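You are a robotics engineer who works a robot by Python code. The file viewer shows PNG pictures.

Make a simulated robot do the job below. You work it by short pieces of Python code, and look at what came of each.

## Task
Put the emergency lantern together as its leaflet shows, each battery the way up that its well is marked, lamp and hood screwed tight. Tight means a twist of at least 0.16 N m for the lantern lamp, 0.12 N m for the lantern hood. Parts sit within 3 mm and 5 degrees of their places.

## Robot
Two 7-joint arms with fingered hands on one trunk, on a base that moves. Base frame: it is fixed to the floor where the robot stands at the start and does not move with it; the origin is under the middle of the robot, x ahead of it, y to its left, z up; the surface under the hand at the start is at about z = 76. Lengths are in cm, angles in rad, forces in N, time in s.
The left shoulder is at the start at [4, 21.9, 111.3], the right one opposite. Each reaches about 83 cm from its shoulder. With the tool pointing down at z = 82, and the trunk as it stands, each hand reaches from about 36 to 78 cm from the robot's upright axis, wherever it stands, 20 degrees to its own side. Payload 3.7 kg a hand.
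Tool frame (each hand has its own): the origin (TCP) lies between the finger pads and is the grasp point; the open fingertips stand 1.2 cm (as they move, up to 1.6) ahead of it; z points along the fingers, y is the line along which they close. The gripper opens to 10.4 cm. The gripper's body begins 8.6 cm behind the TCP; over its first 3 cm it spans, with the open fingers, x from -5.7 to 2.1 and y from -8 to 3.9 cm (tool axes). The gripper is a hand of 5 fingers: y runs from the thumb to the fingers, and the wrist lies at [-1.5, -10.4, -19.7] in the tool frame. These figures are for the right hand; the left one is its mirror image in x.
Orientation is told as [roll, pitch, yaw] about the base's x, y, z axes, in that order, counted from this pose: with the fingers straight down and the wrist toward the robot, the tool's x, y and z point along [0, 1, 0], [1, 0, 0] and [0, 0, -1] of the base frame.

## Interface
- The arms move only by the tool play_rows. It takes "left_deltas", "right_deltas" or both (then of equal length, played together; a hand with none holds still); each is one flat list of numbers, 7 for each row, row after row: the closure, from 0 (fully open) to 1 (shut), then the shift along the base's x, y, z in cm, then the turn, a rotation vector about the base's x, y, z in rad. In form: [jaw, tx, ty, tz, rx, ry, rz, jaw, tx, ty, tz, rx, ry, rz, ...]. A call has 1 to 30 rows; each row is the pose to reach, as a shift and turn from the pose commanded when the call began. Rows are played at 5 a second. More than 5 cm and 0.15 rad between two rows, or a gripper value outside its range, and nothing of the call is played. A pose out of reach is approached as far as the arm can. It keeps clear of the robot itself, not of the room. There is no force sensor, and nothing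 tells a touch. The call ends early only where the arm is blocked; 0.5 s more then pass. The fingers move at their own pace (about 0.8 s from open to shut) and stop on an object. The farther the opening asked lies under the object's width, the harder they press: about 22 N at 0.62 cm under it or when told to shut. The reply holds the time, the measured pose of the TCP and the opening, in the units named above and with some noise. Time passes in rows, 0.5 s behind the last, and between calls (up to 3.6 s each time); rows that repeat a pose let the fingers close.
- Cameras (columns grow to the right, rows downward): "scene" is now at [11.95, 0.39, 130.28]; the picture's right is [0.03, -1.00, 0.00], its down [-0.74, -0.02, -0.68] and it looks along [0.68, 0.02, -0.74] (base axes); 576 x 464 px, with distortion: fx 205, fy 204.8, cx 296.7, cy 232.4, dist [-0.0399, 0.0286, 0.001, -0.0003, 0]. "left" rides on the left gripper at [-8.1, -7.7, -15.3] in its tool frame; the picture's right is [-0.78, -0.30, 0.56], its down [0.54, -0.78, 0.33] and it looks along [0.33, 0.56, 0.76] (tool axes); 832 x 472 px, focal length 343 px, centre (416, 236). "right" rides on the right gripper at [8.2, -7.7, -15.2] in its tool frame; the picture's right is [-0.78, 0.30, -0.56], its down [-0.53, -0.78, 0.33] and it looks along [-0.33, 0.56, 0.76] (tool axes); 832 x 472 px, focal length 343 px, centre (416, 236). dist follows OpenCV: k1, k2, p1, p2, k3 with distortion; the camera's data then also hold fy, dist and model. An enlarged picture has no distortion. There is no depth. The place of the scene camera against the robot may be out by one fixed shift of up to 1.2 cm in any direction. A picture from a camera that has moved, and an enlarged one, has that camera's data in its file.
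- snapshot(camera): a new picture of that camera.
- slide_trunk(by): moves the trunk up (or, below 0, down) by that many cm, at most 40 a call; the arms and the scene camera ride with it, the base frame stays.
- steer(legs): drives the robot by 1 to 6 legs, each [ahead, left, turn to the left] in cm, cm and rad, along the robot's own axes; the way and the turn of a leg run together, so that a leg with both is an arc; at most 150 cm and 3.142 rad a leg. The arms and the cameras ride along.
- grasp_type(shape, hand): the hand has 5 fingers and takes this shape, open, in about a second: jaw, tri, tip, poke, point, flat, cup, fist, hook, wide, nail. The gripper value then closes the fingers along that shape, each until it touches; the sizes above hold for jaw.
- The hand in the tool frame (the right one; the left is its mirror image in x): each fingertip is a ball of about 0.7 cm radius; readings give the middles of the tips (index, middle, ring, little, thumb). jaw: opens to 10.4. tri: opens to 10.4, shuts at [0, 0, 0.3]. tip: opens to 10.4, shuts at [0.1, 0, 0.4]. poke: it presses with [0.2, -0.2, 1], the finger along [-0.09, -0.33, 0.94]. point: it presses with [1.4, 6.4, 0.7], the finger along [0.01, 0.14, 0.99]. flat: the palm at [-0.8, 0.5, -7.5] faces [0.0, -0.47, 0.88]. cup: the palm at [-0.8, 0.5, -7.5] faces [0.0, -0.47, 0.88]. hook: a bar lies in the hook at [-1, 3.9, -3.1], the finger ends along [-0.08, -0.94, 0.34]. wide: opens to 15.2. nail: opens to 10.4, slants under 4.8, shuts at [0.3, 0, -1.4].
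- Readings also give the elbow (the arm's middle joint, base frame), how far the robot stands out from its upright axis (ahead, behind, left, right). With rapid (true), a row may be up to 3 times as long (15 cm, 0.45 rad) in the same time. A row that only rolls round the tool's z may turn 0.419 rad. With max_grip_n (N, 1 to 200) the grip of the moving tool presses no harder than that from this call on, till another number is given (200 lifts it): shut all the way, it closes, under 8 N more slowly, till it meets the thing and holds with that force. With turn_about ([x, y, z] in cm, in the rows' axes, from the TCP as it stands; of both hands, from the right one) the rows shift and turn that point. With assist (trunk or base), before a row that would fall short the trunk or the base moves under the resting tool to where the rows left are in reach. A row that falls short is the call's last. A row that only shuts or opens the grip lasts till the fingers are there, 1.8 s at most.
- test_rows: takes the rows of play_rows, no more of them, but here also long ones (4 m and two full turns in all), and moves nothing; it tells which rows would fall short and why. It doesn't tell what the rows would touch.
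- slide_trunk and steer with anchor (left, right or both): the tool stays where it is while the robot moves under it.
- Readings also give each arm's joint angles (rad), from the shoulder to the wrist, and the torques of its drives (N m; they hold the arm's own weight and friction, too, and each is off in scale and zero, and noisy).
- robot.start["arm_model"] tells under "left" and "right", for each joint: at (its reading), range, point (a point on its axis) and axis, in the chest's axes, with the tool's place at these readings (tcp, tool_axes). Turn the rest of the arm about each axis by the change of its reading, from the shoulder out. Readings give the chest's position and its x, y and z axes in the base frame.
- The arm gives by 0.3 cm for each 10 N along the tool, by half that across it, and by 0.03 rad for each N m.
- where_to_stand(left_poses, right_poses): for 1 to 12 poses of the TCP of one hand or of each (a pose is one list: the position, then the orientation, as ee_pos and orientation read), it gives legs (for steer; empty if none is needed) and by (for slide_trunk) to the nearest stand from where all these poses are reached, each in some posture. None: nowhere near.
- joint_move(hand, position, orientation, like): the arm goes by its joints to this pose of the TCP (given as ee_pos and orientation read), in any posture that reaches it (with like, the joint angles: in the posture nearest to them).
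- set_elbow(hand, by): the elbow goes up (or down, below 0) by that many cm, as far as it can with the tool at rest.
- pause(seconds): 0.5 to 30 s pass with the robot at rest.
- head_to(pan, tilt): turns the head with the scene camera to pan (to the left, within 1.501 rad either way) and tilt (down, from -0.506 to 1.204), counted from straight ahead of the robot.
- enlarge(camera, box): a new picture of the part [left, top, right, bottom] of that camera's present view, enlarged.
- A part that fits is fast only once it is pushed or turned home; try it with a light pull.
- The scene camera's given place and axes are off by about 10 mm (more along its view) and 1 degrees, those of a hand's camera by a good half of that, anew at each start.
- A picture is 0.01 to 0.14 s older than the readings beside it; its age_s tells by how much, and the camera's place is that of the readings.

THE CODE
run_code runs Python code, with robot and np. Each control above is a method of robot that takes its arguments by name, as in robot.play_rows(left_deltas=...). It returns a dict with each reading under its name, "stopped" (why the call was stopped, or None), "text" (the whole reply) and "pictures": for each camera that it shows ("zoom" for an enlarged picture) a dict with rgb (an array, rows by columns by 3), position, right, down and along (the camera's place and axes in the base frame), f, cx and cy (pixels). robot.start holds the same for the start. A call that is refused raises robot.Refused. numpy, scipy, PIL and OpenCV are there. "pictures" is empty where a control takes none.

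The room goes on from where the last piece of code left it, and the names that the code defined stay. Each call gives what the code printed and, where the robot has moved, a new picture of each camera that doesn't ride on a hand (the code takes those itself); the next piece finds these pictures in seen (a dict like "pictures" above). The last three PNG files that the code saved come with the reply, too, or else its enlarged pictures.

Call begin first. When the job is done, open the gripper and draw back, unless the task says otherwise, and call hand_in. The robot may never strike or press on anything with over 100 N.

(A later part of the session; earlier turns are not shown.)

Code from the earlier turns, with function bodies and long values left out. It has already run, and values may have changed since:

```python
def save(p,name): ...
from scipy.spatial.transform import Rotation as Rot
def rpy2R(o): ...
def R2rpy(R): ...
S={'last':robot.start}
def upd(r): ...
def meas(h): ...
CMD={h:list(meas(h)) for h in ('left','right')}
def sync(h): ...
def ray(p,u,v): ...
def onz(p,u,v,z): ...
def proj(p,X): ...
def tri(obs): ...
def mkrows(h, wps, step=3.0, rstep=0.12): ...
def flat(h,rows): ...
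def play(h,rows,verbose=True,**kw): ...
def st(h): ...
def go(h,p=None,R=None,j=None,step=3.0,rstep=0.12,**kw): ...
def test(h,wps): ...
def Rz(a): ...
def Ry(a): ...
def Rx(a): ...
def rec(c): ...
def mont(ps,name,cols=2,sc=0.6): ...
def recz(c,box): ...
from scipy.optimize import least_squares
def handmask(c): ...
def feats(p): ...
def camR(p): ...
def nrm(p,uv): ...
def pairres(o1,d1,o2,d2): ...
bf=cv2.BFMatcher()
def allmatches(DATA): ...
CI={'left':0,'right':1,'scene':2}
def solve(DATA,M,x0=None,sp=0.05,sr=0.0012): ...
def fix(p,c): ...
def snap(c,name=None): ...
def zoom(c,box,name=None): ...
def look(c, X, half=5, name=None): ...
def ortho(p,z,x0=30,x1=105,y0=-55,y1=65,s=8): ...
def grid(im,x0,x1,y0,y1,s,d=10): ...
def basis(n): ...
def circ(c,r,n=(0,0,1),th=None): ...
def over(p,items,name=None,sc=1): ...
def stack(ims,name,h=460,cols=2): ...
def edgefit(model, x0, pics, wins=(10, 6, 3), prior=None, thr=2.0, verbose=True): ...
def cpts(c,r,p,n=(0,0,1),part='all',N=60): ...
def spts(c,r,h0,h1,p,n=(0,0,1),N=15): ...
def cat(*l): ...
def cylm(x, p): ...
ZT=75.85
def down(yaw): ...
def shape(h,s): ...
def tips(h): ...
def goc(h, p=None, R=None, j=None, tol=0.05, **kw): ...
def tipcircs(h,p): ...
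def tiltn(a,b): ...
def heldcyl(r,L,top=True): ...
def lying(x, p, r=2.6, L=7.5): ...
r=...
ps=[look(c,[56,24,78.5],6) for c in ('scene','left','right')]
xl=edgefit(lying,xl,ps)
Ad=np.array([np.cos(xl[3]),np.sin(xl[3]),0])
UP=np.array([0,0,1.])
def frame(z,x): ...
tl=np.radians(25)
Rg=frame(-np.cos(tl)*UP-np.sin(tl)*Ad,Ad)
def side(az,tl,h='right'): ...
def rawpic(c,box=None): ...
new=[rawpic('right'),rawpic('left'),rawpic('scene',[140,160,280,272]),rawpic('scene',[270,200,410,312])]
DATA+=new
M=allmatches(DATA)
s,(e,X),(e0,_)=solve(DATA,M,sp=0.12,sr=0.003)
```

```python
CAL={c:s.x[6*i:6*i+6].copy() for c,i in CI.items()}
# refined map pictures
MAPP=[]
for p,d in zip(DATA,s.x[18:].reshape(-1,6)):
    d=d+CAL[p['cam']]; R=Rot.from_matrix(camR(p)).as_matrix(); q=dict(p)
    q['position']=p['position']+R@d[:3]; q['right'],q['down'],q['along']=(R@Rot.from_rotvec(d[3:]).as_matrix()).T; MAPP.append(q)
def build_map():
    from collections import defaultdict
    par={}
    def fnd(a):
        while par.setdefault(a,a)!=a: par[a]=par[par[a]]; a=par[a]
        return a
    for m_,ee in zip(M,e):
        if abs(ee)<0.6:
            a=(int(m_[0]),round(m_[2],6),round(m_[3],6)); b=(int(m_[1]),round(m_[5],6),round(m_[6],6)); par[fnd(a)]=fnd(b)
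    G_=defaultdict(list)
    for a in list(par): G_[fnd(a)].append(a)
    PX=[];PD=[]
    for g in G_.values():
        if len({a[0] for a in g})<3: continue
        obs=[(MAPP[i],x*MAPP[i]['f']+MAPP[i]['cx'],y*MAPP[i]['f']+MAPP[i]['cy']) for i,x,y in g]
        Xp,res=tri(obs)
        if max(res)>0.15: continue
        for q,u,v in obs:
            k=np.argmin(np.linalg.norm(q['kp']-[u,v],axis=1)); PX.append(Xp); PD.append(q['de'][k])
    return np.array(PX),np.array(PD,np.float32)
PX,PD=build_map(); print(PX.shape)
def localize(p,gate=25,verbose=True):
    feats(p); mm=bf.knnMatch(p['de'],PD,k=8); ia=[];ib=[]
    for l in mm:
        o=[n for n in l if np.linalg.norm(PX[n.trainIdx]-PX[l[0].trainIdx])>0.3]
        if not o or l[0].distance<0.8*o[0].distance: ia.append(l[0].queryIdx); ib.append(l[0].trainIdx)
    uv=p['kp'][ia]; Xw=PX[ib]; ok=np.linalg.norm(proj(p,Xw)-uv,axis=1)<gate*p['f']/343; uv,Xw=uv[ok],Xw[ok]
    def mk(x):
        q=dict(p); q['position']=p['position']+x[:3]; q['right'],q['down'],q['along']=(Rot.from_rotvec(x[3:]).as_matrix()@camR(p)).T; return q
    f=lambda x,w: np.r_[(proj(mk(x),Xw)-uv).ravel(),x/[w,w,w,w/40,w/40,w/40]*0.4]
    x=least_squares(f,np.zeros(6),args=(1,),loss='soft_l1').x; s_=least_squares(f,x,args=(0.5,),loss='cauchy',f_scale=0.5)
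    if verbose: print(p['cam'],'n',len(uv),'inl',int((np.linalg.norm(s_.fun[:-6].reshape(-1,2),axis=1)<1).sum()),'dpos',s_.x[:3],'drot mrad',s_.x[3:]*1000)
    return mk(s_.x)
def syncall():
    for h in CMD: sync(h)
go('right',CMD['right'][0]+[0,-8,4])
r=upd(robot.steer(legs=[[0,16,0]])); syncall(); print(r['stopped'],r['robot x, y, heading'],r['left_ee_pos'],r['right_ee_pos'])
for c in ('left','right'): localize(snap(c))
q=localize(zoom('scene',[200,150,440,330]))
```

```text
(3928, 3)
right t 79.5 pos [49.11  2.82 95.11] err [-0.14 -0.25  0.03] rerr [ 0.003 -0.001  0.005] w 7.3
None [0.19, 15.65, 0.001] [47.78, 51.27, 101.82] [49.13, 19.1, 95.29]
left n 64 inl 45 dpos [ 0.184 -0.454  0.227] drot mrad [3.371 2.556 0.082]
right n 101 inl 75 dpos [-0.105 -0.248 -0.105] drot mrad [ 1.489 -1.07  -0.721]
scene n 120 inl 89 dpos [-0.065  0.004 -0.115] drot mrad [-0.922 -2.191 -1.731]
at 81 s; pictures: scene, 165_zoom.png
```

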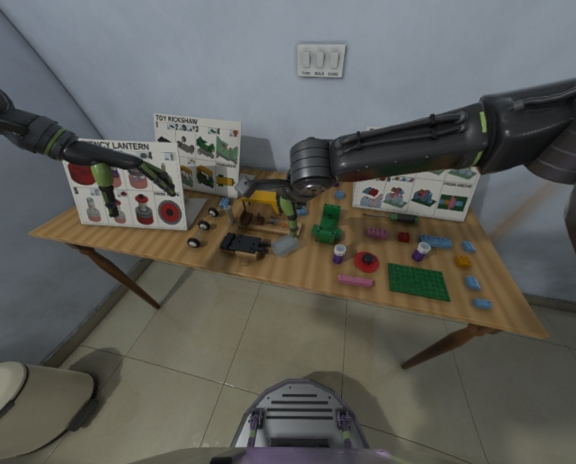

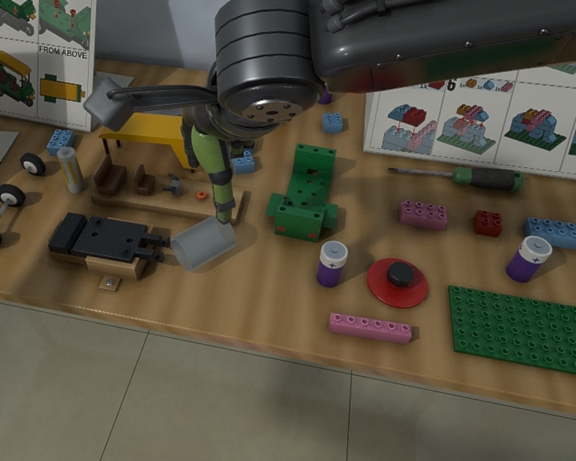

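```python
def goc(h,p=None,R=None,j=None,tol=0.06,**kw):
    p=CMD[h][0].copy() if p is None else np.array(p,float); R=CMD[h][1].copy() if R is None else R
    r=go(h,p,R,j,verbose=False,**kw)
    if not r['stopped']:
        pm,Rm=meas(h); e_=p-pm; er=Rot.from_matrix(R@Rm.T).as_rotvec()
        if (np.linalg.norm(e_)>tol or np.linalg.norm(er)>0.004) and np.linalg.norm(e_)<0.8 and np.linalg.norm(er)<0.04:
            r=go(h,CMD[h][0]+e_,Rot.from_rotvec(er).as_matrix()@CMD[h][1],verbose=False)
    print(h,'at',meas(h)[0],'err',meas(h)[0]-p,'rerr',Rot.from_matrix(meas(h)[1]@R.T).as_rotvec(),'w',S['last'][h+'_gripper_width'])
    return r
def test(h,wps):
    rows=mkrows(h,wps,1e3,1e3)
    r=robot.test_rows(**{h+'_deltas':flat(h,rows)}); return r['text'].split('\n')[0]
for az in (-0.1,0.2):
    print(az,test('right',[(np.array([54,21,90.]),Rg,.3),(np.array([54,21,78.8]),Rg,.3),(np.array([54,21,87.]),Rg,.3),(np.array([50,17,90.]),side(az+0.7,tl),.3),(np.array([54.5,-12.3,92]),side(az,tl),.3),(np.array([54.5,-12.3,81]),side(az,tl),.3)]))
```

```text
-0.1 every row is in reach
0.2 every row is in reach
at 81 s; pictures: scene
```

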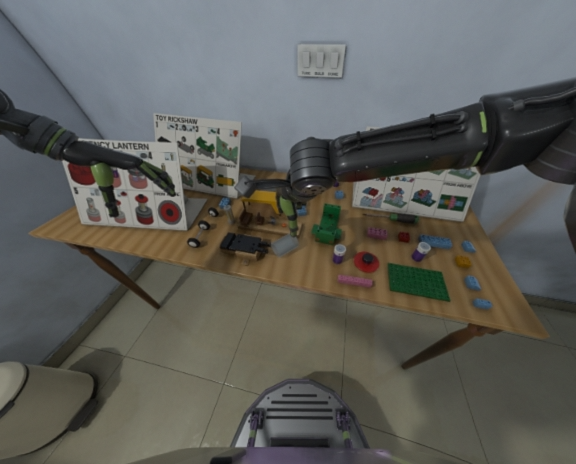

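```python
C=np.array([54.8,20.8,78.55])
def gp(C,Ad,Rg,off=1.3): return C+Ad*off+[0,0,-0.1]-Rg@[0,-0.15,0.38]
goc('right',gp(C,Ad,Rg)+[0,0,5],Rg,0.3)
ps=[look(c,C,6) for c in ('scene','left','right')]
xl=edgefit(lying,[*C,xl[3]],ps)
xr=edgefit(lying,xl,ps[2:],prior=[1,1,.05,.1])
stack([over(q,[lying(xl,q)[0]]+tipcircs('right',q)) for q in ps],'a.png',h=420,cols=2)
```

```text
right at [54.34 22.08 83.86] err [0.274 0.008 0.066] rerr [0.    0.002 0.   ] w 7.3
fit [54.942 20.857 78.739  2.214] med 0.85 inl 0.79 n 275
fit [54.921 20.839 78.848  2.214] med 0.36 inl 0.71 n 102
at 84 s; pictures: scene, a.png
```

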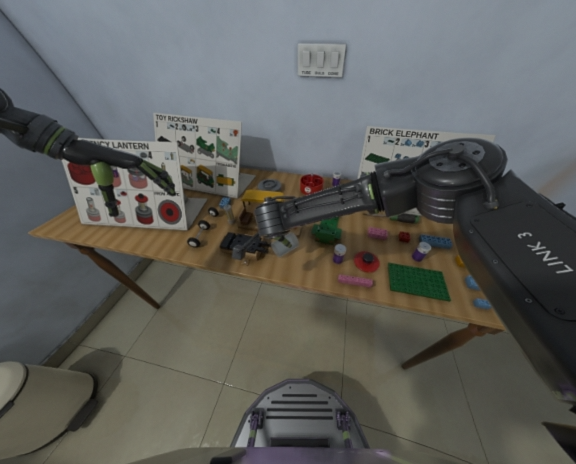

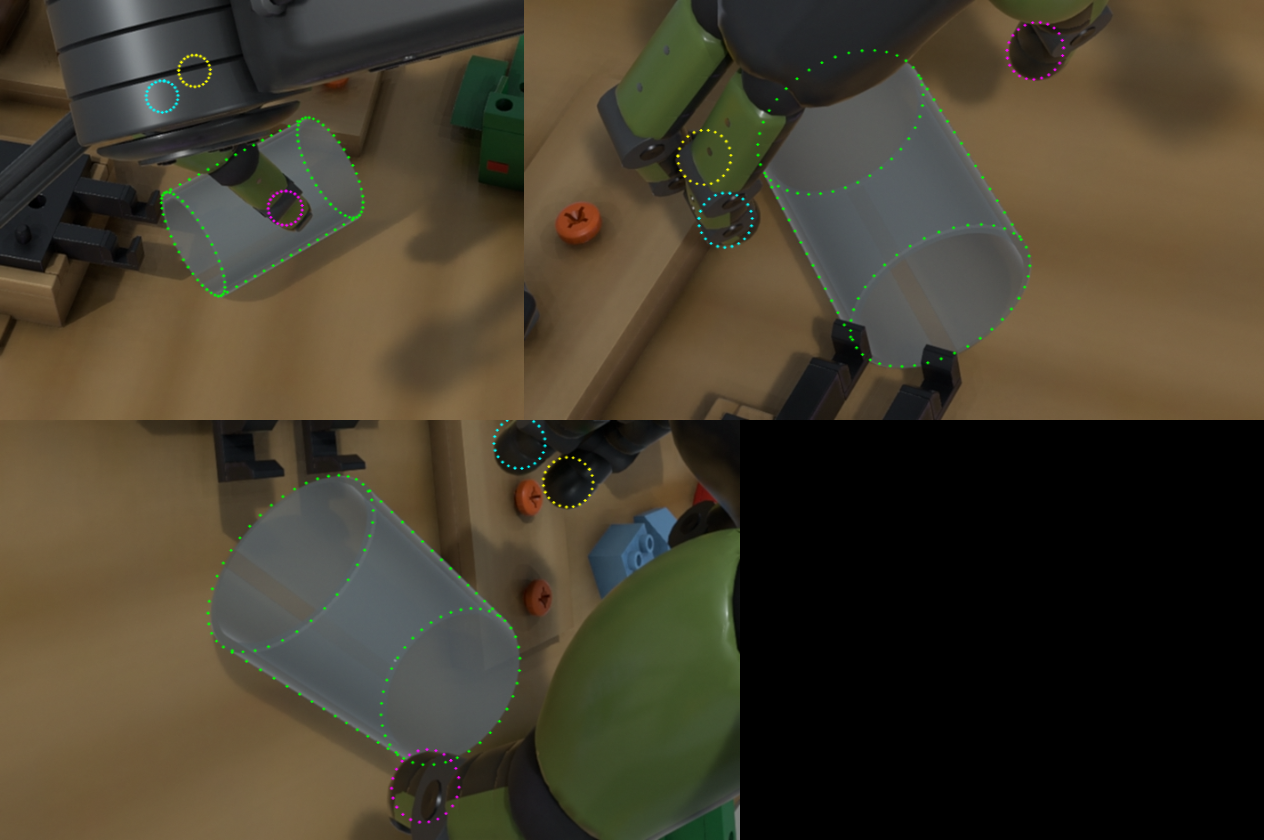

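```python
ZT=76.05
def wait(t=0.5): return upd(robot.pause(seconds=t))
def goc(h,p=None,R=None,j=None,tol=0.08,it=2,**kw):
    p=CMD[h][0].copy() if p is None else np.array(p,float); R=CMD[h][1].copy() if R is None else R
    r=go(h,p,R,j,verbose=False,**kw)
    for k in range(it):
        if r['stopped']: break
        wait(); pm,Rm=meas(h); e_=p-pm; er=Rot.from_matrix(R@Rm.T).as_rotvec()
        if (np.linalg.norm(e_)>tol or np.linalg.norm(er)>0.005) and np.linalg.norm(e_)<0.8 and np.linalg.norm(er)<0.04:
            r=go(h,CMD[h][0]+0.7*e_,Rot.from_rotvec(0.7*er).as_matrix()@CMD[h][1],verbose=False)
        else: break
    print(h,'at',meas(h)[0],'err',meas(h)[0]-p,'rerr',Rot.from_matrix(meas(h)[1]@R.T).as_rotvec(),'w',S['last'][h+'_gripper_width'])
    return r
def ft(h):
    r=S['last']; print('t',r['time'],'w',r[h+'_gripper_width'],np.array(r[h+'_fingertips'])[[0,1,4]].tolist())
C=np.array([54.92,20.85,78.72]); Ad=np.array([np.cos(2.214),np.sin(2.214),0]); Rg=frame(-np.cos(tl)*UP-np.sin(tl)*Ad,Ad)
goc('right',gp(C,Ad,Rg),Rg,0.3,step=1.5)
go('right',j=0.545,max_grip_n=4); wait(1); ft('right')
def anyc(x,p,r=2.6,L=7.5): # centre, az, elev
    n=np.array([np.cos(x[3])*np.cos(x[4]),np.sin(x[3])*np.cos(x[4]),np.sin(x[4])]); c=np.array(x[:3])
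    return cat(spts(c,r,-L/2+.3,L/2-.3,p,n),cpts(c+n*L/2,r,p,n,'all',40),cpts(c-n*L/2,r,p,n,'all',40))
xa=np.array([*C,2.214,0])
def chk():
    global xa
    q=look('right',xa[:3],6); xa=edgefit(anyc,xa,[q],verbose=False); p,R=meas('right'); print('  globe',xa,'tool',R.T@(xa[:3]-p)); return over(q,[anyc(xa,q)[0]])
ims=[chk()]
go('right',CMD['right'][0]+[0,0,0.5]); xa[2]+=0.5
for k in range(3):
    ims.append(chk()); wait(3); ft('right')
stack(ims,'a.png',h=400)
```

```text
right at [54.27 22.19 78.92] err [ 0.106  0.081 -0.044] rerr [ 0.008 -0.002  0.002] w 7.3
right t 88.2 pos [54.29 22.15 78.92] err [ 0.078 -0.258 -0.107] rerr [0.007 0.002 0.   ] w 4.98
t 89.2 w 4.91 [[0.92, 3.08, 0.44], [-0.86, 3.14, 0.4], [-0.05, -3.3, 0.36]]
  globe [54.764 20.897 78.819  2.188 -0.006] tool [-1.148 -0.38   0.636]
right t 89.8 pos [54.2  22.29 79.37] err [-0.012 -0.118 -0.157] rerr [0.006 0.001 0.   ] w 4.91
  globe [54.88  20.801 79.312  2.188 -0.006] tool [-1.428 -0.352  0.721]
t 92.8 w 4.86 [[0.82, 3.22, 0.4], [-0.86, 3.14, 0.4], [-0.05, -3.3, 0.36]]
  globe [54.904 20.816 79.263  2.188  0.033] tool [-1.404 -0.34   0.75 ]
t 95.8 w 4.86 [[0.82, 3.22, 0.4], [-0.86, 3.14, 0.4], [-0.05, -3.3, 0.36]]
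  globe [54.915 20.814 79.254  2.189  0.033] tool [-1.408 -0.332  0.761]
t 98.8 w 4.86 [[0.82, 3.22, 0.4], [-0.86, 3.14, 0.4], [-0.05, -3.3, 0.36]]
at 99 s; pictures: scene, a.png
```

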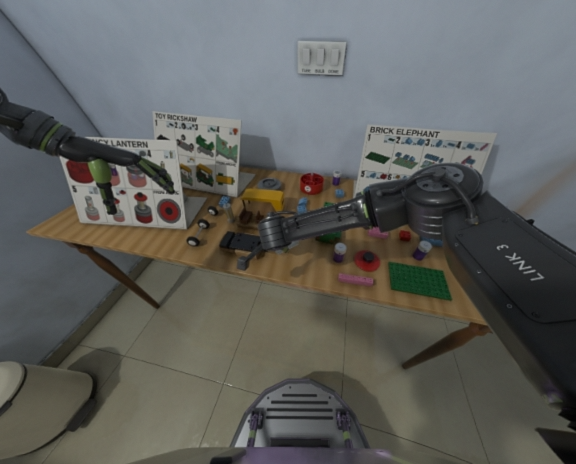

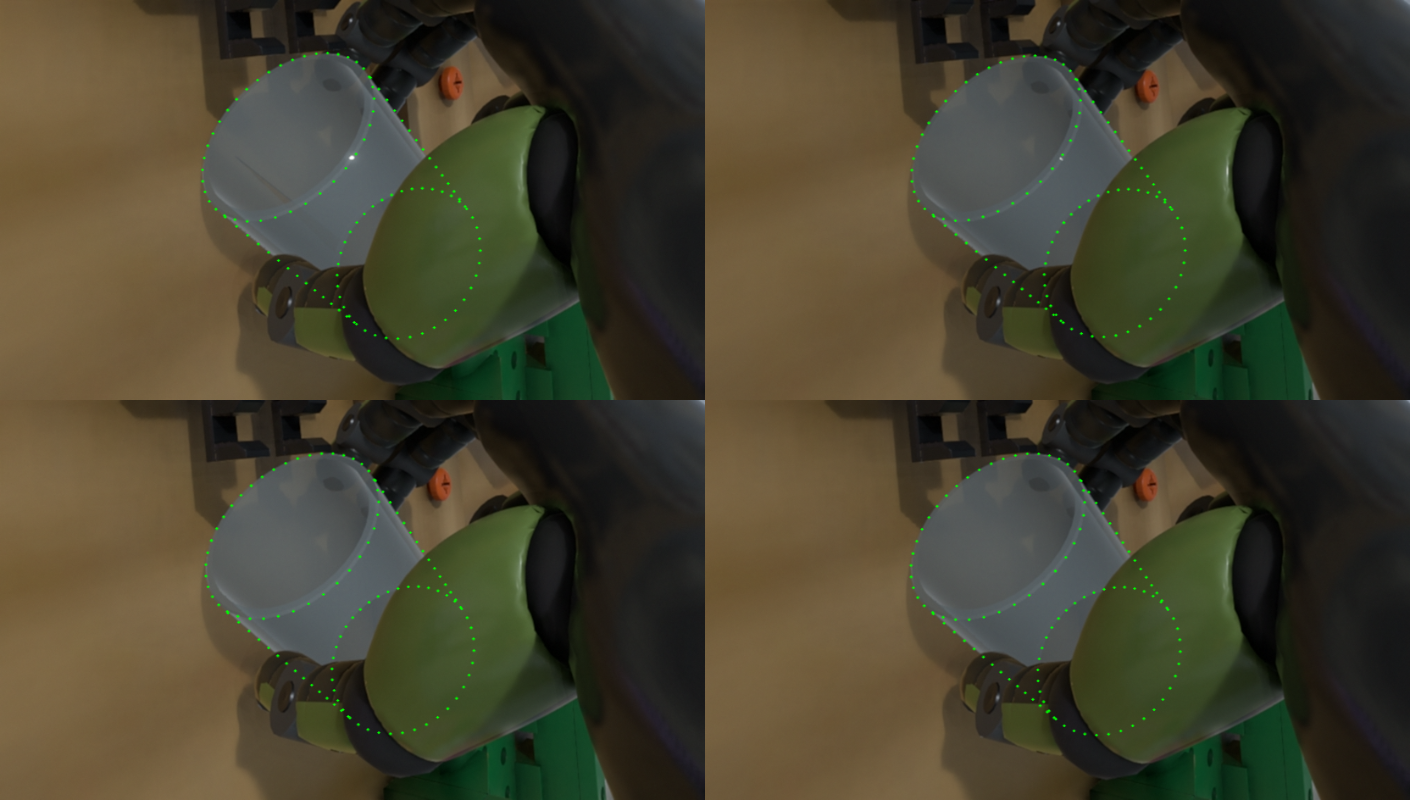

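```python
go('right',CMD['right'][0]+[0,0,4],step=0.7); xa[2]+=4; ft('right'); ims=[chk()]
p,R=meas('right'); n=np.array([np.cos(xa[3]),np.sin(xa[3]),0.02]); GT=(R.T@(xa[:3]-p),R.T@n); print(GT)
rows=mkrows('right',[([52,18,85],None,None),([51,18,86.5],side(0.6,tl),None)],0.8,0.06)
print(len(rows),min((p+R@[8.2,-7.7,-15.2])[2] for p,R,j in rows),min((p+R@[-5.8,3,-6])[2] for p,R,j in rows))
play('right',rows); ft('right')
def heldfit(h,c0,n0,model,cams,half=6,wins=(14,8,4),prior=None,show=True):
    # c0,n0 in tool frame; model(c,n,pic) ; returns refined tool-frame c,n
    p,R=meas(h); a_,b_,n_=basis(n0)
    def un(x): 
        n=n_+x[3]*a_+x[4]*b_; return np.array(x[:3]),n/np.linalg.norm(n)
    def m(x,q):
        c,n=un(x); return model(p+R@c,R@n,q)
    pics=[look(c,p+R@np.array(c0),half) for c in cams]
    x=edgefit(m,[*c0,0,0],pics,wins=wins,prior=prior,verbose=False); c,n=un(x)
    print('tool c',c,'n',n,'| world c',p+R@c,'n',R@n)
    return (c,n),[over(q,[m(x,q)[0]]) for q in pics]
def globem(c,n,p,r=2.6,L=7.5): return cat(spts(c,r,-L/2+.3,L/2-.3,p,n),cpts(c+n*L/2,r,p,n,'all',40),cpts(c-n*L/2,r,p,n,'all',40))
GT,im=heldfit('right',*GT,globem,('right','left','scene'))
stack(ims+im,'a.png',h=400)
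```

```text
right t 100.3 pos [54.24 22.18 83.44] err [ 0.028 -0.228 -0.087] rerr [0.007 0.002 0.   ] w 4.86
t 100.3 w 4.86 [[0.82, 3.22, 0.4], [-0.86, 3.14, 0.4], [-0.05, -3.3, 0.36]]
  globe [54.813 20.888 83.237  2.187  0.037] tool [-1.167 -0.32   0.757]
(array([-1.167, -0.32 ,  0.757]), array([ 0.9  ,  0.029, -0.436]))
43 93.98909799114537 83.77912440563162
right t 109.9 pos [50.91 17.74 86.62] err [-0.09 -0.26  0.12] rerr [ 0.    -0.    -0.002] w 4.86
t 109.9 w 4.86 [[0.78, 3.12, 0.44], [-0.86, 3.14, 0.4], [-0.05, -3.3, 0.36]]
tool c [-1.39  -0.082  1.133] n [ 0.892  0.043 -0.45 ] | world c [51.228 18.055 84.882] n [-0.002 -0.053  0.999]
at 110 s; pictures: scene, a.png
```

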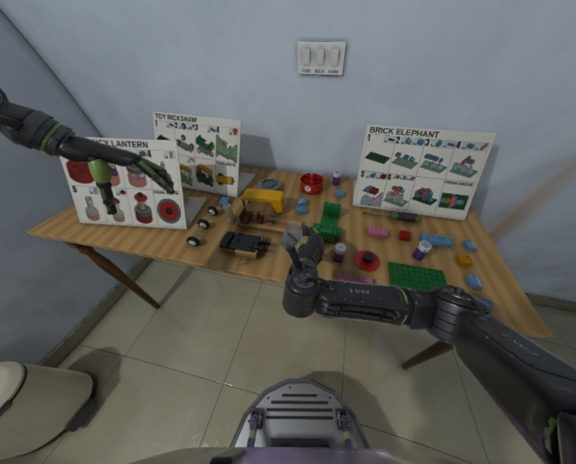

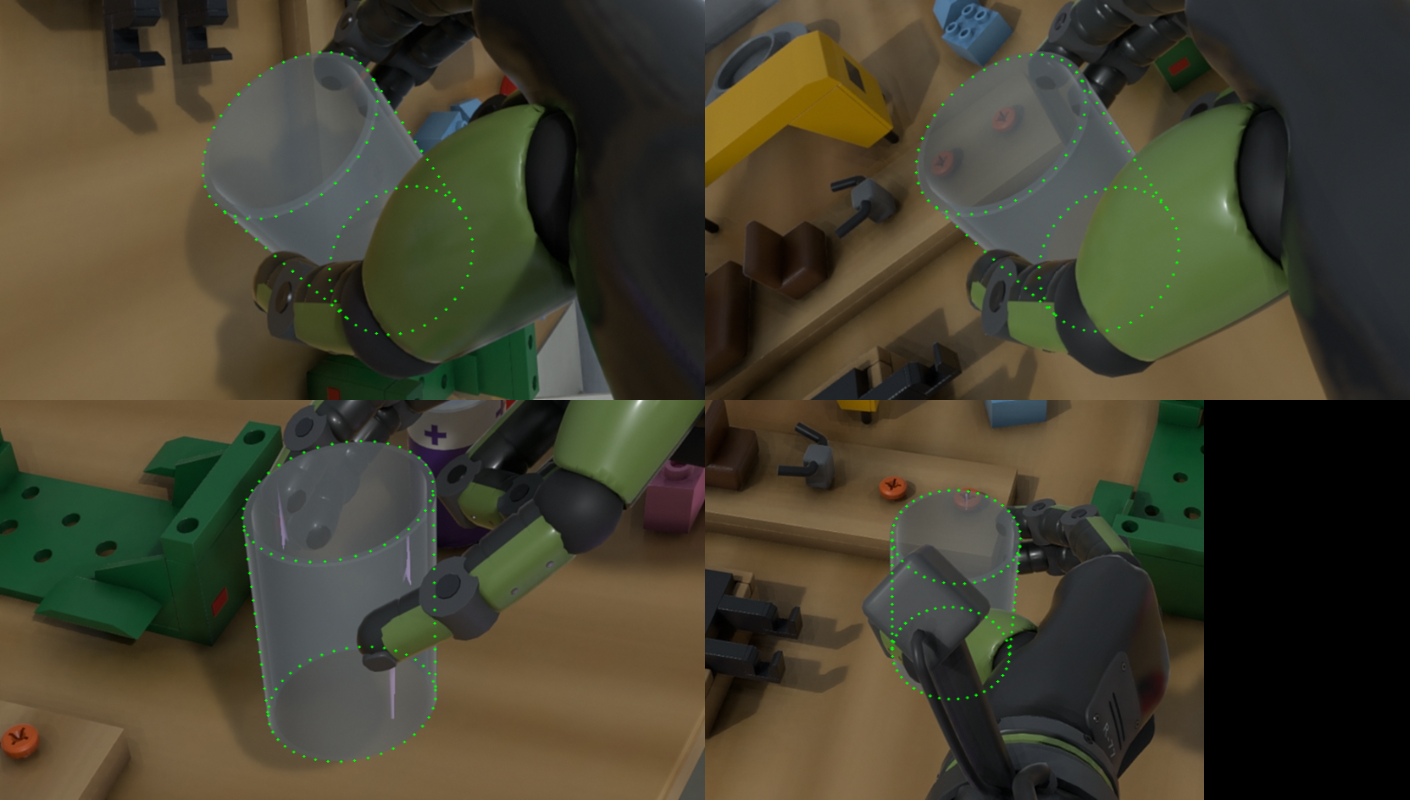

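```python
print(S['last']['right_elbow'])
def alignR(R,nt,target=np.array([0,0,1.])):
    n=R@nt; ax=np.cross(n,target); return Rot.from_rotvec(ax/max(np.linalg.norm(ax),1e-9)*np.arccos(np.clip(n@target,-1,1))).as_matrix()@R
Rp=alignR(side(-0.05,tl),GT[1]); PARK=np.array([54.8,-12.6,ZT+3.75]); pp=PARK-Rp@GT[0]; print(pp)
play('right',mkrows('right',[([51,18,89.5],None,None),([pp[0],pp[1],89.5],Rp,None)],1.0,0.06)); ft('right'); print(S['last']['right_elbow'])
goc('right',pp+[0,0,4],Rp,step=1); print(S['last']['right_elbow'])
GT,im=heldfit('right',*GT,globem,('right','scene'),half=9)
stack(im+[snap('right')['rgb']],'a.png',h=460)
```

```text
[26.73, -13.13, 90.53]
[ 54.416 -12.587  81.553]
right t 117.4 pos [ 54.54 -12.81  89.39] err [ 0.124 -0.223 -0.11 ] rerr [-0.004 -0.002 -0.001] w 4.84
t 117.4 w 4.84 [[0.78, 3.12, 0.44], [-0.86, 3.14, 0.4], [-0.05, -3.3, 0.36]]
[17.5, -22.03, 87.91]
right at [ 54.43 -12.68  85.54] err [ 0.014 -0.093 -0.013] rerr [ 0.004 -0.003  0.001] w 4.84
[16.45, -21.57, 86.96]
tool c [-1.096 -0.282  0.742] n [ 0.893  0.021 -0.449] | world c [ 54.613 -12.458  84.218] n [0.    0.018 1.   ]
at 121 s; pictures: scene, a.png
```

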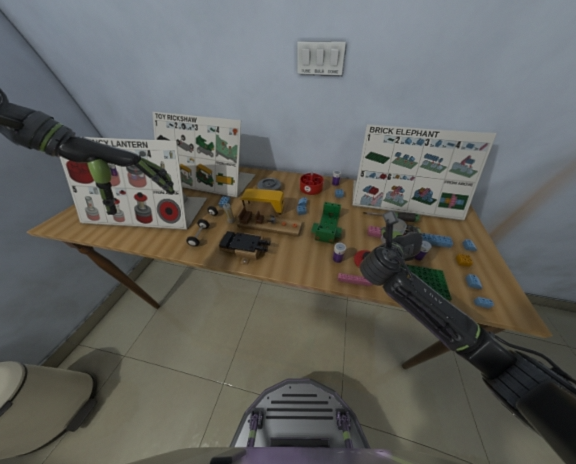

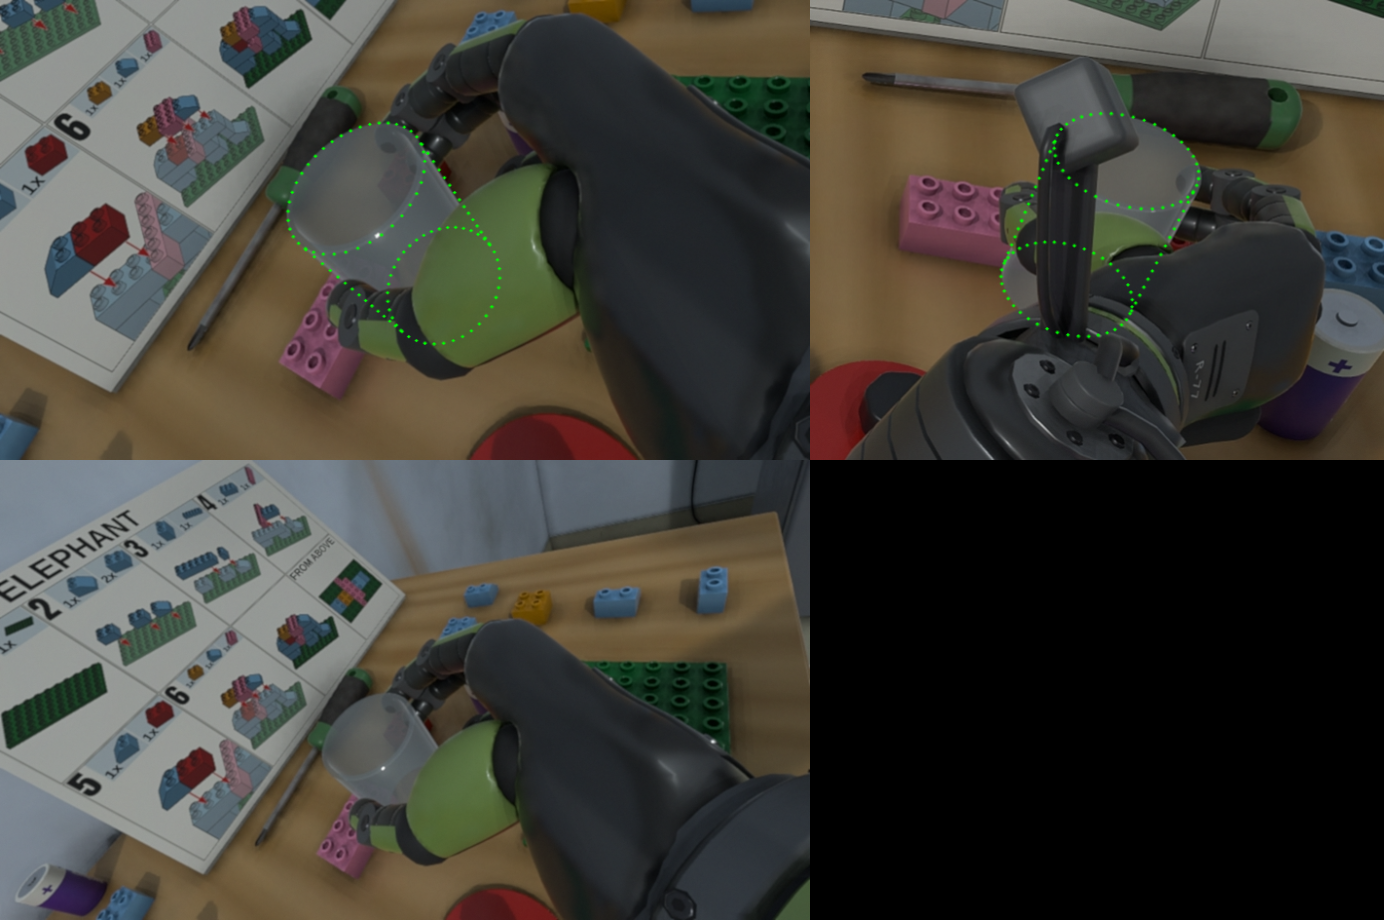

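```python
goc('right',[54.45,-12.4,81.6],step=0.8); 
go('right',CMD['right'][0]+[0,0,-0.45],step=0.25); ft('right')
q=look('right',[54.7,-12.4,80],6); im=[q['rgb']]
go('right',j=0.33); wait(); 
go('right',CMD['right'][0]+[-1,0,7],step=1)
go('right',CMD['right'][0]+[-3,0,6])
ps=[look(c,[54.7,-12.4,80],6) for c in ('right','scene')]
def stand(r,L): 
    return lambda x,p: cat(spts([x[0],x[1],x[2]],r,0.3,L-0.3,p),cpts([x[0],x[1],x[2]],r,p,part='near'),cpts([x[0],x[1],x[2]+L],r,p,N=40))
xg=edgefit(stand(2.6,7.5),[54.7,-12.4,ZT],ps,wins=(20,10,5,3),prior=[2,2,.1])
stack(im+[over(q,[stand(2.6,7.5)(xg,q)[0]]) for q in ps],'a.png',h=400)
```

```text
right at [ 54.5  -12.63  81.55] err [ 0.05 -0.23 -0.05] rerr [ 0.004 -0.004 -0.008] w 4.84
right t 124.9 pos [ 54.45 -12.46  81.25] err [-0.007 -0.158  0.093] rerr [-0.    -0.007 -0.003] w 4.84
t 124.9 w 4.84 [[0.77, 3.22, 0.36], [-0.86, 3.14, 0.4], [0.06, -3.31, 0.32]]
right t 126.2 pos [ 54.57 -12.61  81.13] err [ 0.113 -0.308 -0.027] rerr [-0.001 -0.002 -0.004] w 7.09
right t 128.7 pos [ 53.51 -12.54  88.04] err [ 0.053 -0.238 -0.117] rerr [-0.001 -0.002 -0.005] w 7.09
right t 129.8 pos [ 50.47 -12.5   94.07] err [ 0.013 -0.198 -0.087] rerr [-0.001 -0.002 -0.005] w 7.09
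fit [ 54.906 -12.355  76.006] med 0.53 inl 0.75 n 100
at 130 s; pictures: scene, a.png
```

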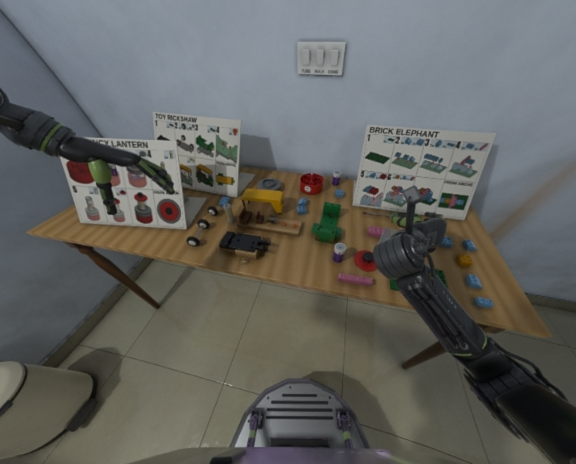

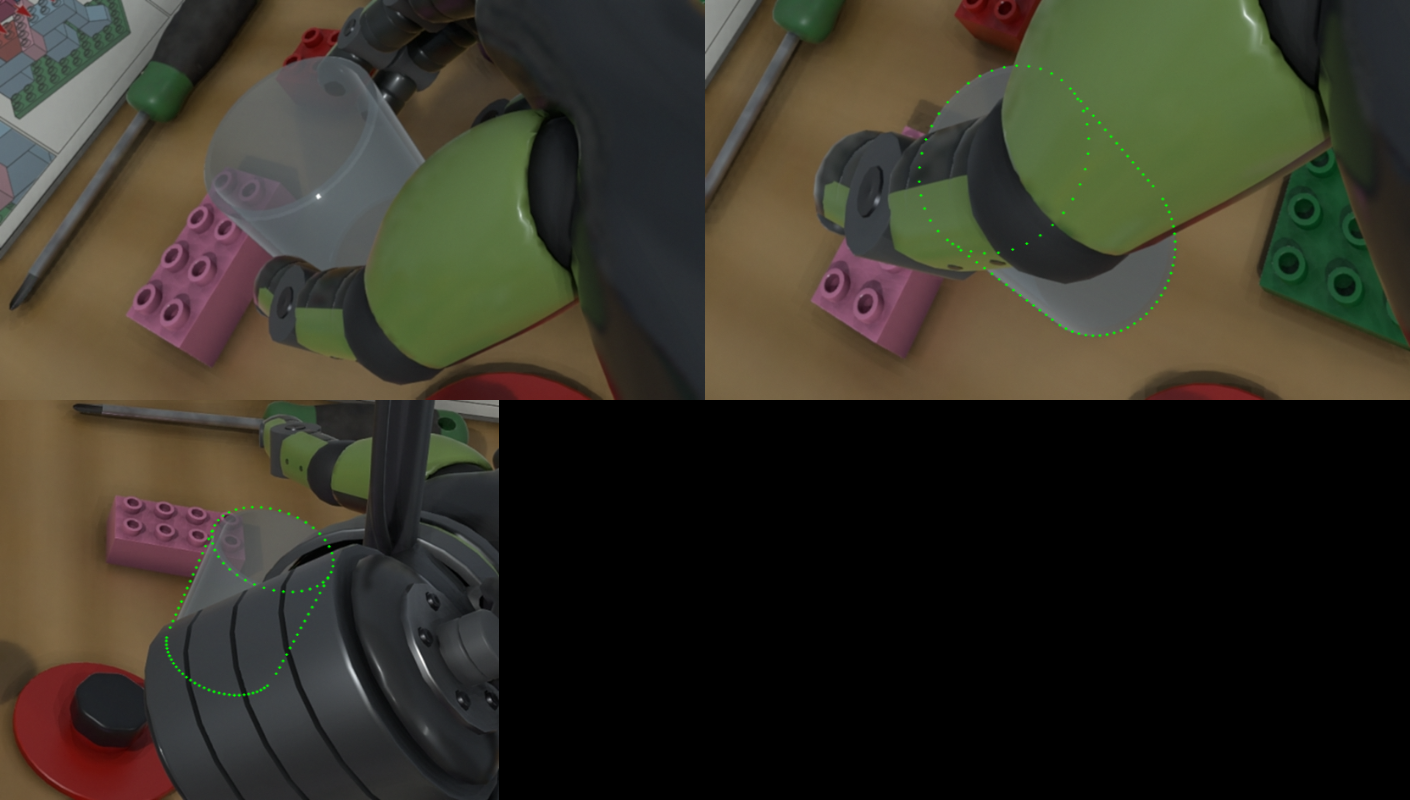

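```python
XG=xg.copy()
play('right',mkrows('right',[([48,-8,100],None,None),([45,0,104],down(0.3),None)]))
go('left',[45,38,106],down(-0.4))
print(S['last']['right_elbow'],S['last']['left_elbow'],S['last']['stands out'])
r=upd(robot.steer(legs=[[17,0,0]])); syncall(); print(r['text'])
```

```text
right t 134.4 pos [ 45.04  -0.2  104.07] err [ 0.04 -0.2   0.07] rerr [-0.001  0.001  0.003] w 7.09
left t 135.9 pos [ 45.07  37.59 106.26] err [ 0.07 -0.41  0.26] rerr [ 0.006 -0.004  0.   ] w 10.37
[27.82, -25.95, 105.04] [20.55, 65.18, 114.02] [53.0, 37.2, 56.2, 49.6]
time: 137.3
left_ee_pos: [62.53, 37.72, 106.25]
left_orientation: [0.003, 0.001, -0.402]
left_gripper_width: 10.37
left_shape: jaw
left_fingertips: [[-0.61, 5.85, 0.29], [1.13, 5.97, 0.41], [2.84, 5.97, 0.01], [4.37, 5.67, -1.87], [0.02, -5.9, 0.14]]
left_joint angles: [1.669, 1.086, -1.161, 2.054, 1.484, -1.445, 0.579]
left_joint torques: [12.93, 0.13, 8.69, 0.14, -0.3, 0.66, 0.08]
left_elbow: [37.2, 65.01, 114.1]
right_ee_pos: [62.22, -0.24, 103.81]
right_orientation: [0.0, 0.001, 0.302]
right_gripper_width: 7.09
right_shape: tri
right_fingertips: [[0.8, 4.04, 0.41], [-0.89, 4.24, 0.43], [-2.49, -0.63, -5.61], [-3.56, -0.85, -6.22], [-0.04, -4.36, 0.24]]
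right_joint angles: [1.236, 0.728, -0.679, 2.124, 1.138, -1.841, 0.756]
right_joint torques: [12.9, 1.67, 4.78, 0.77, -0.29, 0.43, -0.01]
right_elbow: [44.74, -26.32, 104.99]
trunk travel left (down, up): [-35.3, 11.8]
robot x, y, heading: [17.17, 16.02, -0.002]
stands out: [53.2, 36.9, 56.4, 49.6]
chest position: [17.77, 15.96, 111.57]
chest axes: [[1.0, 0.0, -0.0066], [0.0, 1.0, -0.0004], [0.0066, 0.0004, 1.0]]
head pan, tilt: [0.026, 0.827]
at 137 s; pictures: scene
```

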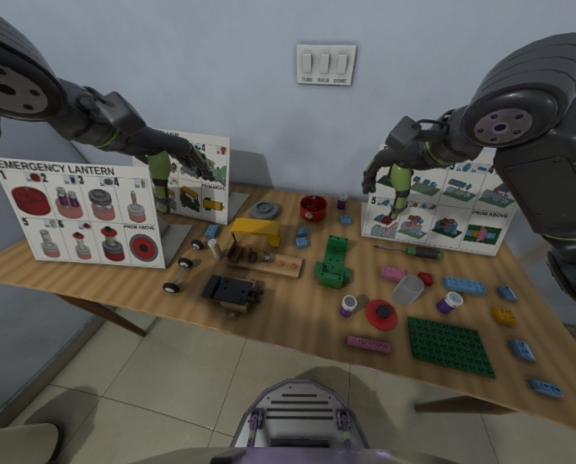

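```python
go('right',[72,8,100],down(0.3)); go('left',[68,36,100],down(-0.3)); wait()
PB=[look(c,[89.5,10.6,80],8) for c in ('scene','left','right')]
PD_=[look(c,[88,28.5,78],7) for c in ('scene','left','right')]
stack([q['rgb'] for q in PB],'a.png',h=472,cols=2)
stack([q['rgb'] for q in PD_],'b.png',h=472,cols=2)
```

```text
right t 138.7 pos [ 71.82   8.05 100.14] err [-0.18  0.05  0.14] rerr [-0.003  0.001  0.001] w 7.09
left t 139.8 pos [67.59 36.07 99.95] err [-0.41  0.07 -0.05] rerr [-0.001 -0.003 -0.005] w 10.37
at 140 s; pictures: scene, a.png, b.png
```

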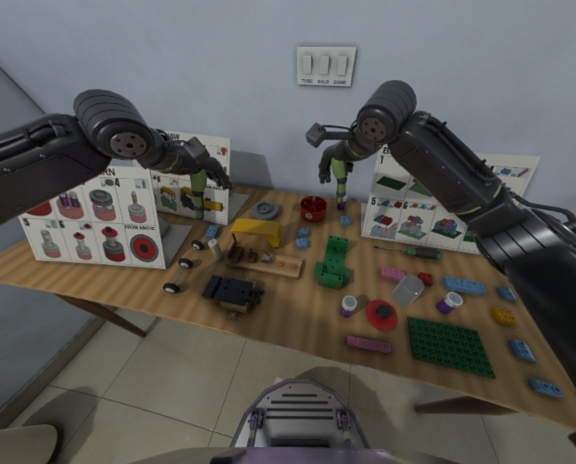

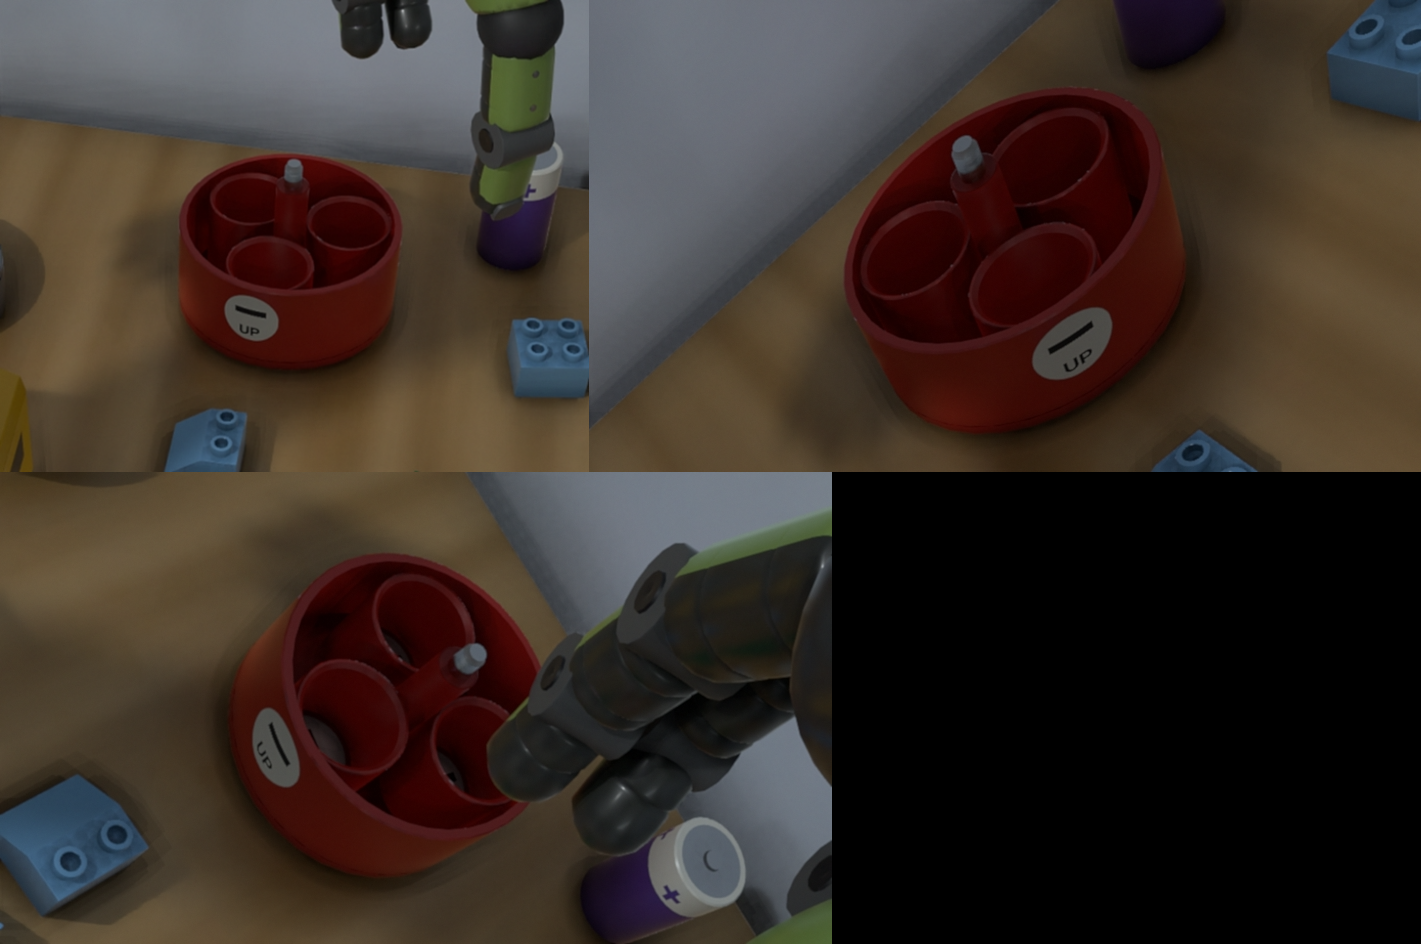

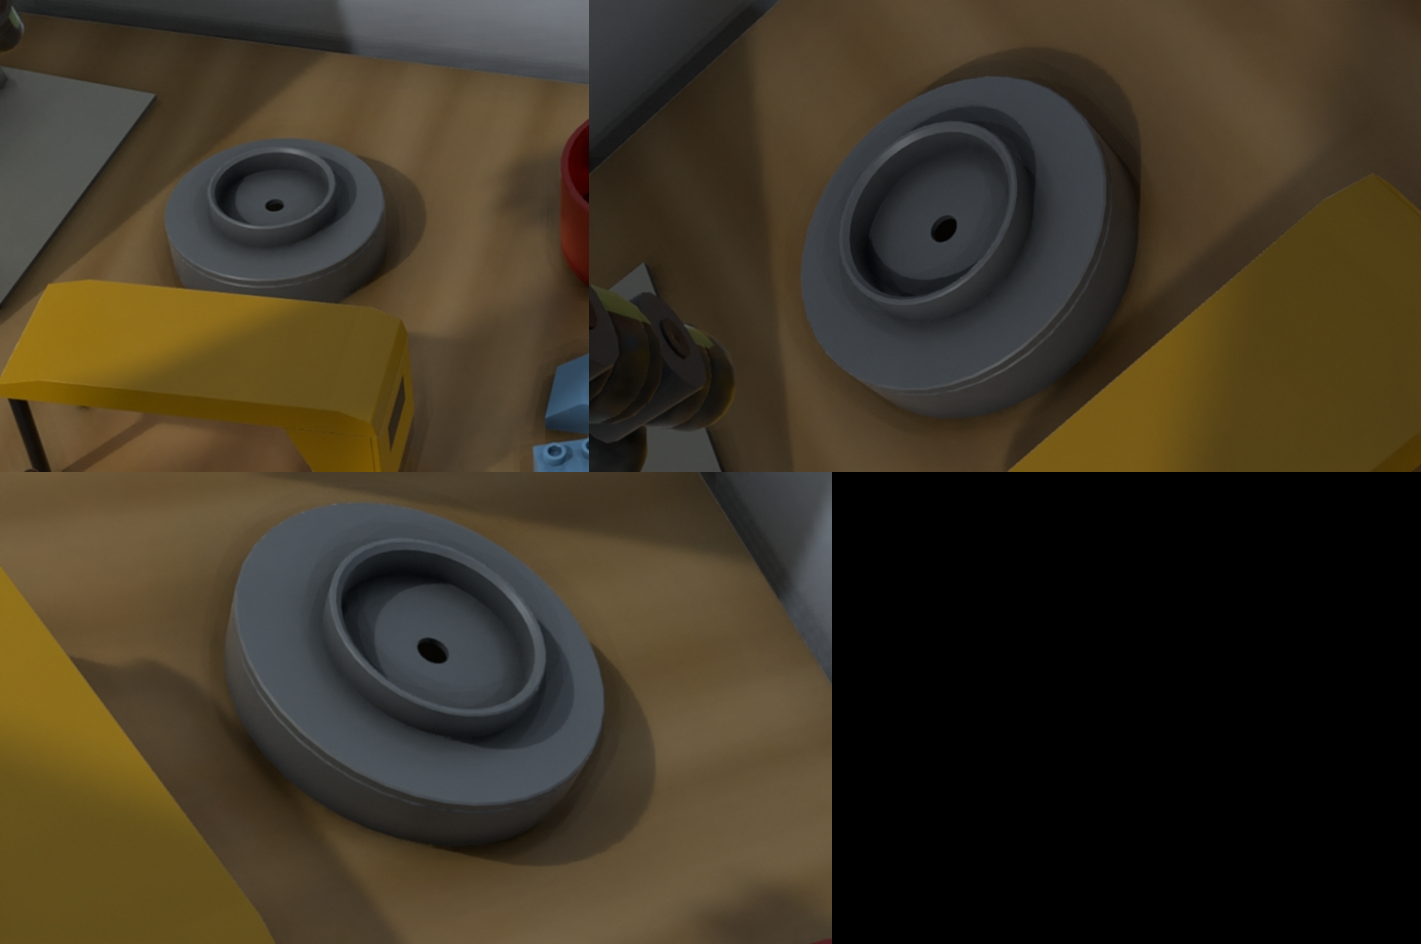

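```python
k=461/472
def T3(P,a,b,c): return tri([(P[0],a[0]*k,a[1]*k),(P[1],b[0]-589,b[1]),(P[2],c[0],c[1]-472)])
print('stud top',T3(PB,(294,164),(966,145),(477,655)))
print('well front',T3(PB,(270,266),(1034,282),(353,717)))
print('well backleft',T3(PB,(253,199),(917,251),(423,625)))
print('well right',T3(PB,(350,222),(1052,158),(478,752)))
print('rim',T3(PB,(291,221),(1004,218),(418,694)))
print('deck hole',T3(PD_,(274,205),(944,228),(432,650)))
print('deck ring',T3(PD_,(272,187),(930,213),(437,627)))
print('deck top',T3(PD_,(274,208),(953,232),(419,654)))
print('table back edge',onz(PB[0],0,115*k,ZT),onz(PB[0],575,188*k,ZT))
```

```text
stud top (array([89.53 , 10.737, 84.169]), [0.03, 0.02, 0.03])
well front (array([87.151, 11.779, 80.158]), [0.03, 0.08, 0.08])
well backleft (array([91.75 , 12.446, 80.441]), [0.06, 0.02, 0.08])
well right (array([89.696,  8.024, 80.637]), [0.08, 0.05, 0.08])
rim (array([88.832, 10.874, 81.421]), [0.1, 0.05, 0.11])
deck hole (array([89.423, 29.533, 78.606]), [0.07, 0.05, 0.04])
deck ring (array([89.143, 29.466, 79.915]), [0.05, 0.01, 0.06])
deck top (array([88.745, 29.43 , 78.968]), [0.04, 0.04, 0.03])
table back edge [104.655  25.714  76.05 ] [98.107 -5.4   76.05 ]
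at 140 s; pictures: none, as the robot has not moved
```

```python
def base_full(x,p):
    cx,cy,z0,Ro,H,Ri,d,ang,rw,Hw,rp,Hp=x
    c=np.array([cx,cy,z0]); U=UP
    l=[cpts(c+U*H,Ro,p,N=80),cpts(c+U*H,Ri,p,part='near',N=80),spts(c,Ro,.3,H-.3,p),cpts(c,Ro,p,part='near',N=80),spts(c,rp,Hp-2.5,Hp-.2,p,N=10)]
    for i in range(3):
        a=ang+i*2*np.pi/3; l.append(cpts(c+[d*np.cos(a),d*np.sin(a),Hw],rw,p,N=40))
    return cat(*l)
xb=edgefit(base_full,[89.5,10.74,ZT,5.45,4.8,5.15,2.7,np.arctan2(1.04,-2.38),1.9,4.2,.7,7.2],PB,wins=(8,5,3,2),prior=[1,1,1,1,1,1,1,1,1,1,1,.01])
stack([over(q,[base_full(xb,q)[0]]) for q in PB],'a.png',h=472,cols=2)
def deck_full(x,p):
    cx,cy,z0,Ro,H,rro,rri,Hr,rh=x; c=np.array([cx,cy,z0]); U=UP
    return cat(cpts(c+U*H,Ro,p,part='far',N=80),spts(c,Ro,.3,H-.3,p,N=8),cpts(c,Ro,p,part='near',N=80),cpts(c+U*Hr,rro,p),cpts(c+U*Hr,rri,p),cpts(c+U*H,rh,p,N=24),cpts(c+U*H,rro,p,part='near'))
xd=edgefit(deck_full,[89.42,29.53,ZT,5.45,2.55,3.0,2.75,3.6,.42],PD_,wins=(8,5,3,2),prior=[1]*9)
stack([over(q,[deck_full(xd,q)[0]]) for q in PD_],'b.png',h=472,cols=2)
```

```text
fit [89.623 10.764 75.598  5.173  5.252  5.163  2.776  2.755  1.986  4.895  0.762  7.2  ] med 0.49 inl 0.96 n 909
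fit [89.442 29.525 76.184  5.177  2.394  2.957  2.687  3.486  0.424] med 0.47 inl 0.89 n 778
at 140 s; pictures: a.png, b.png
```

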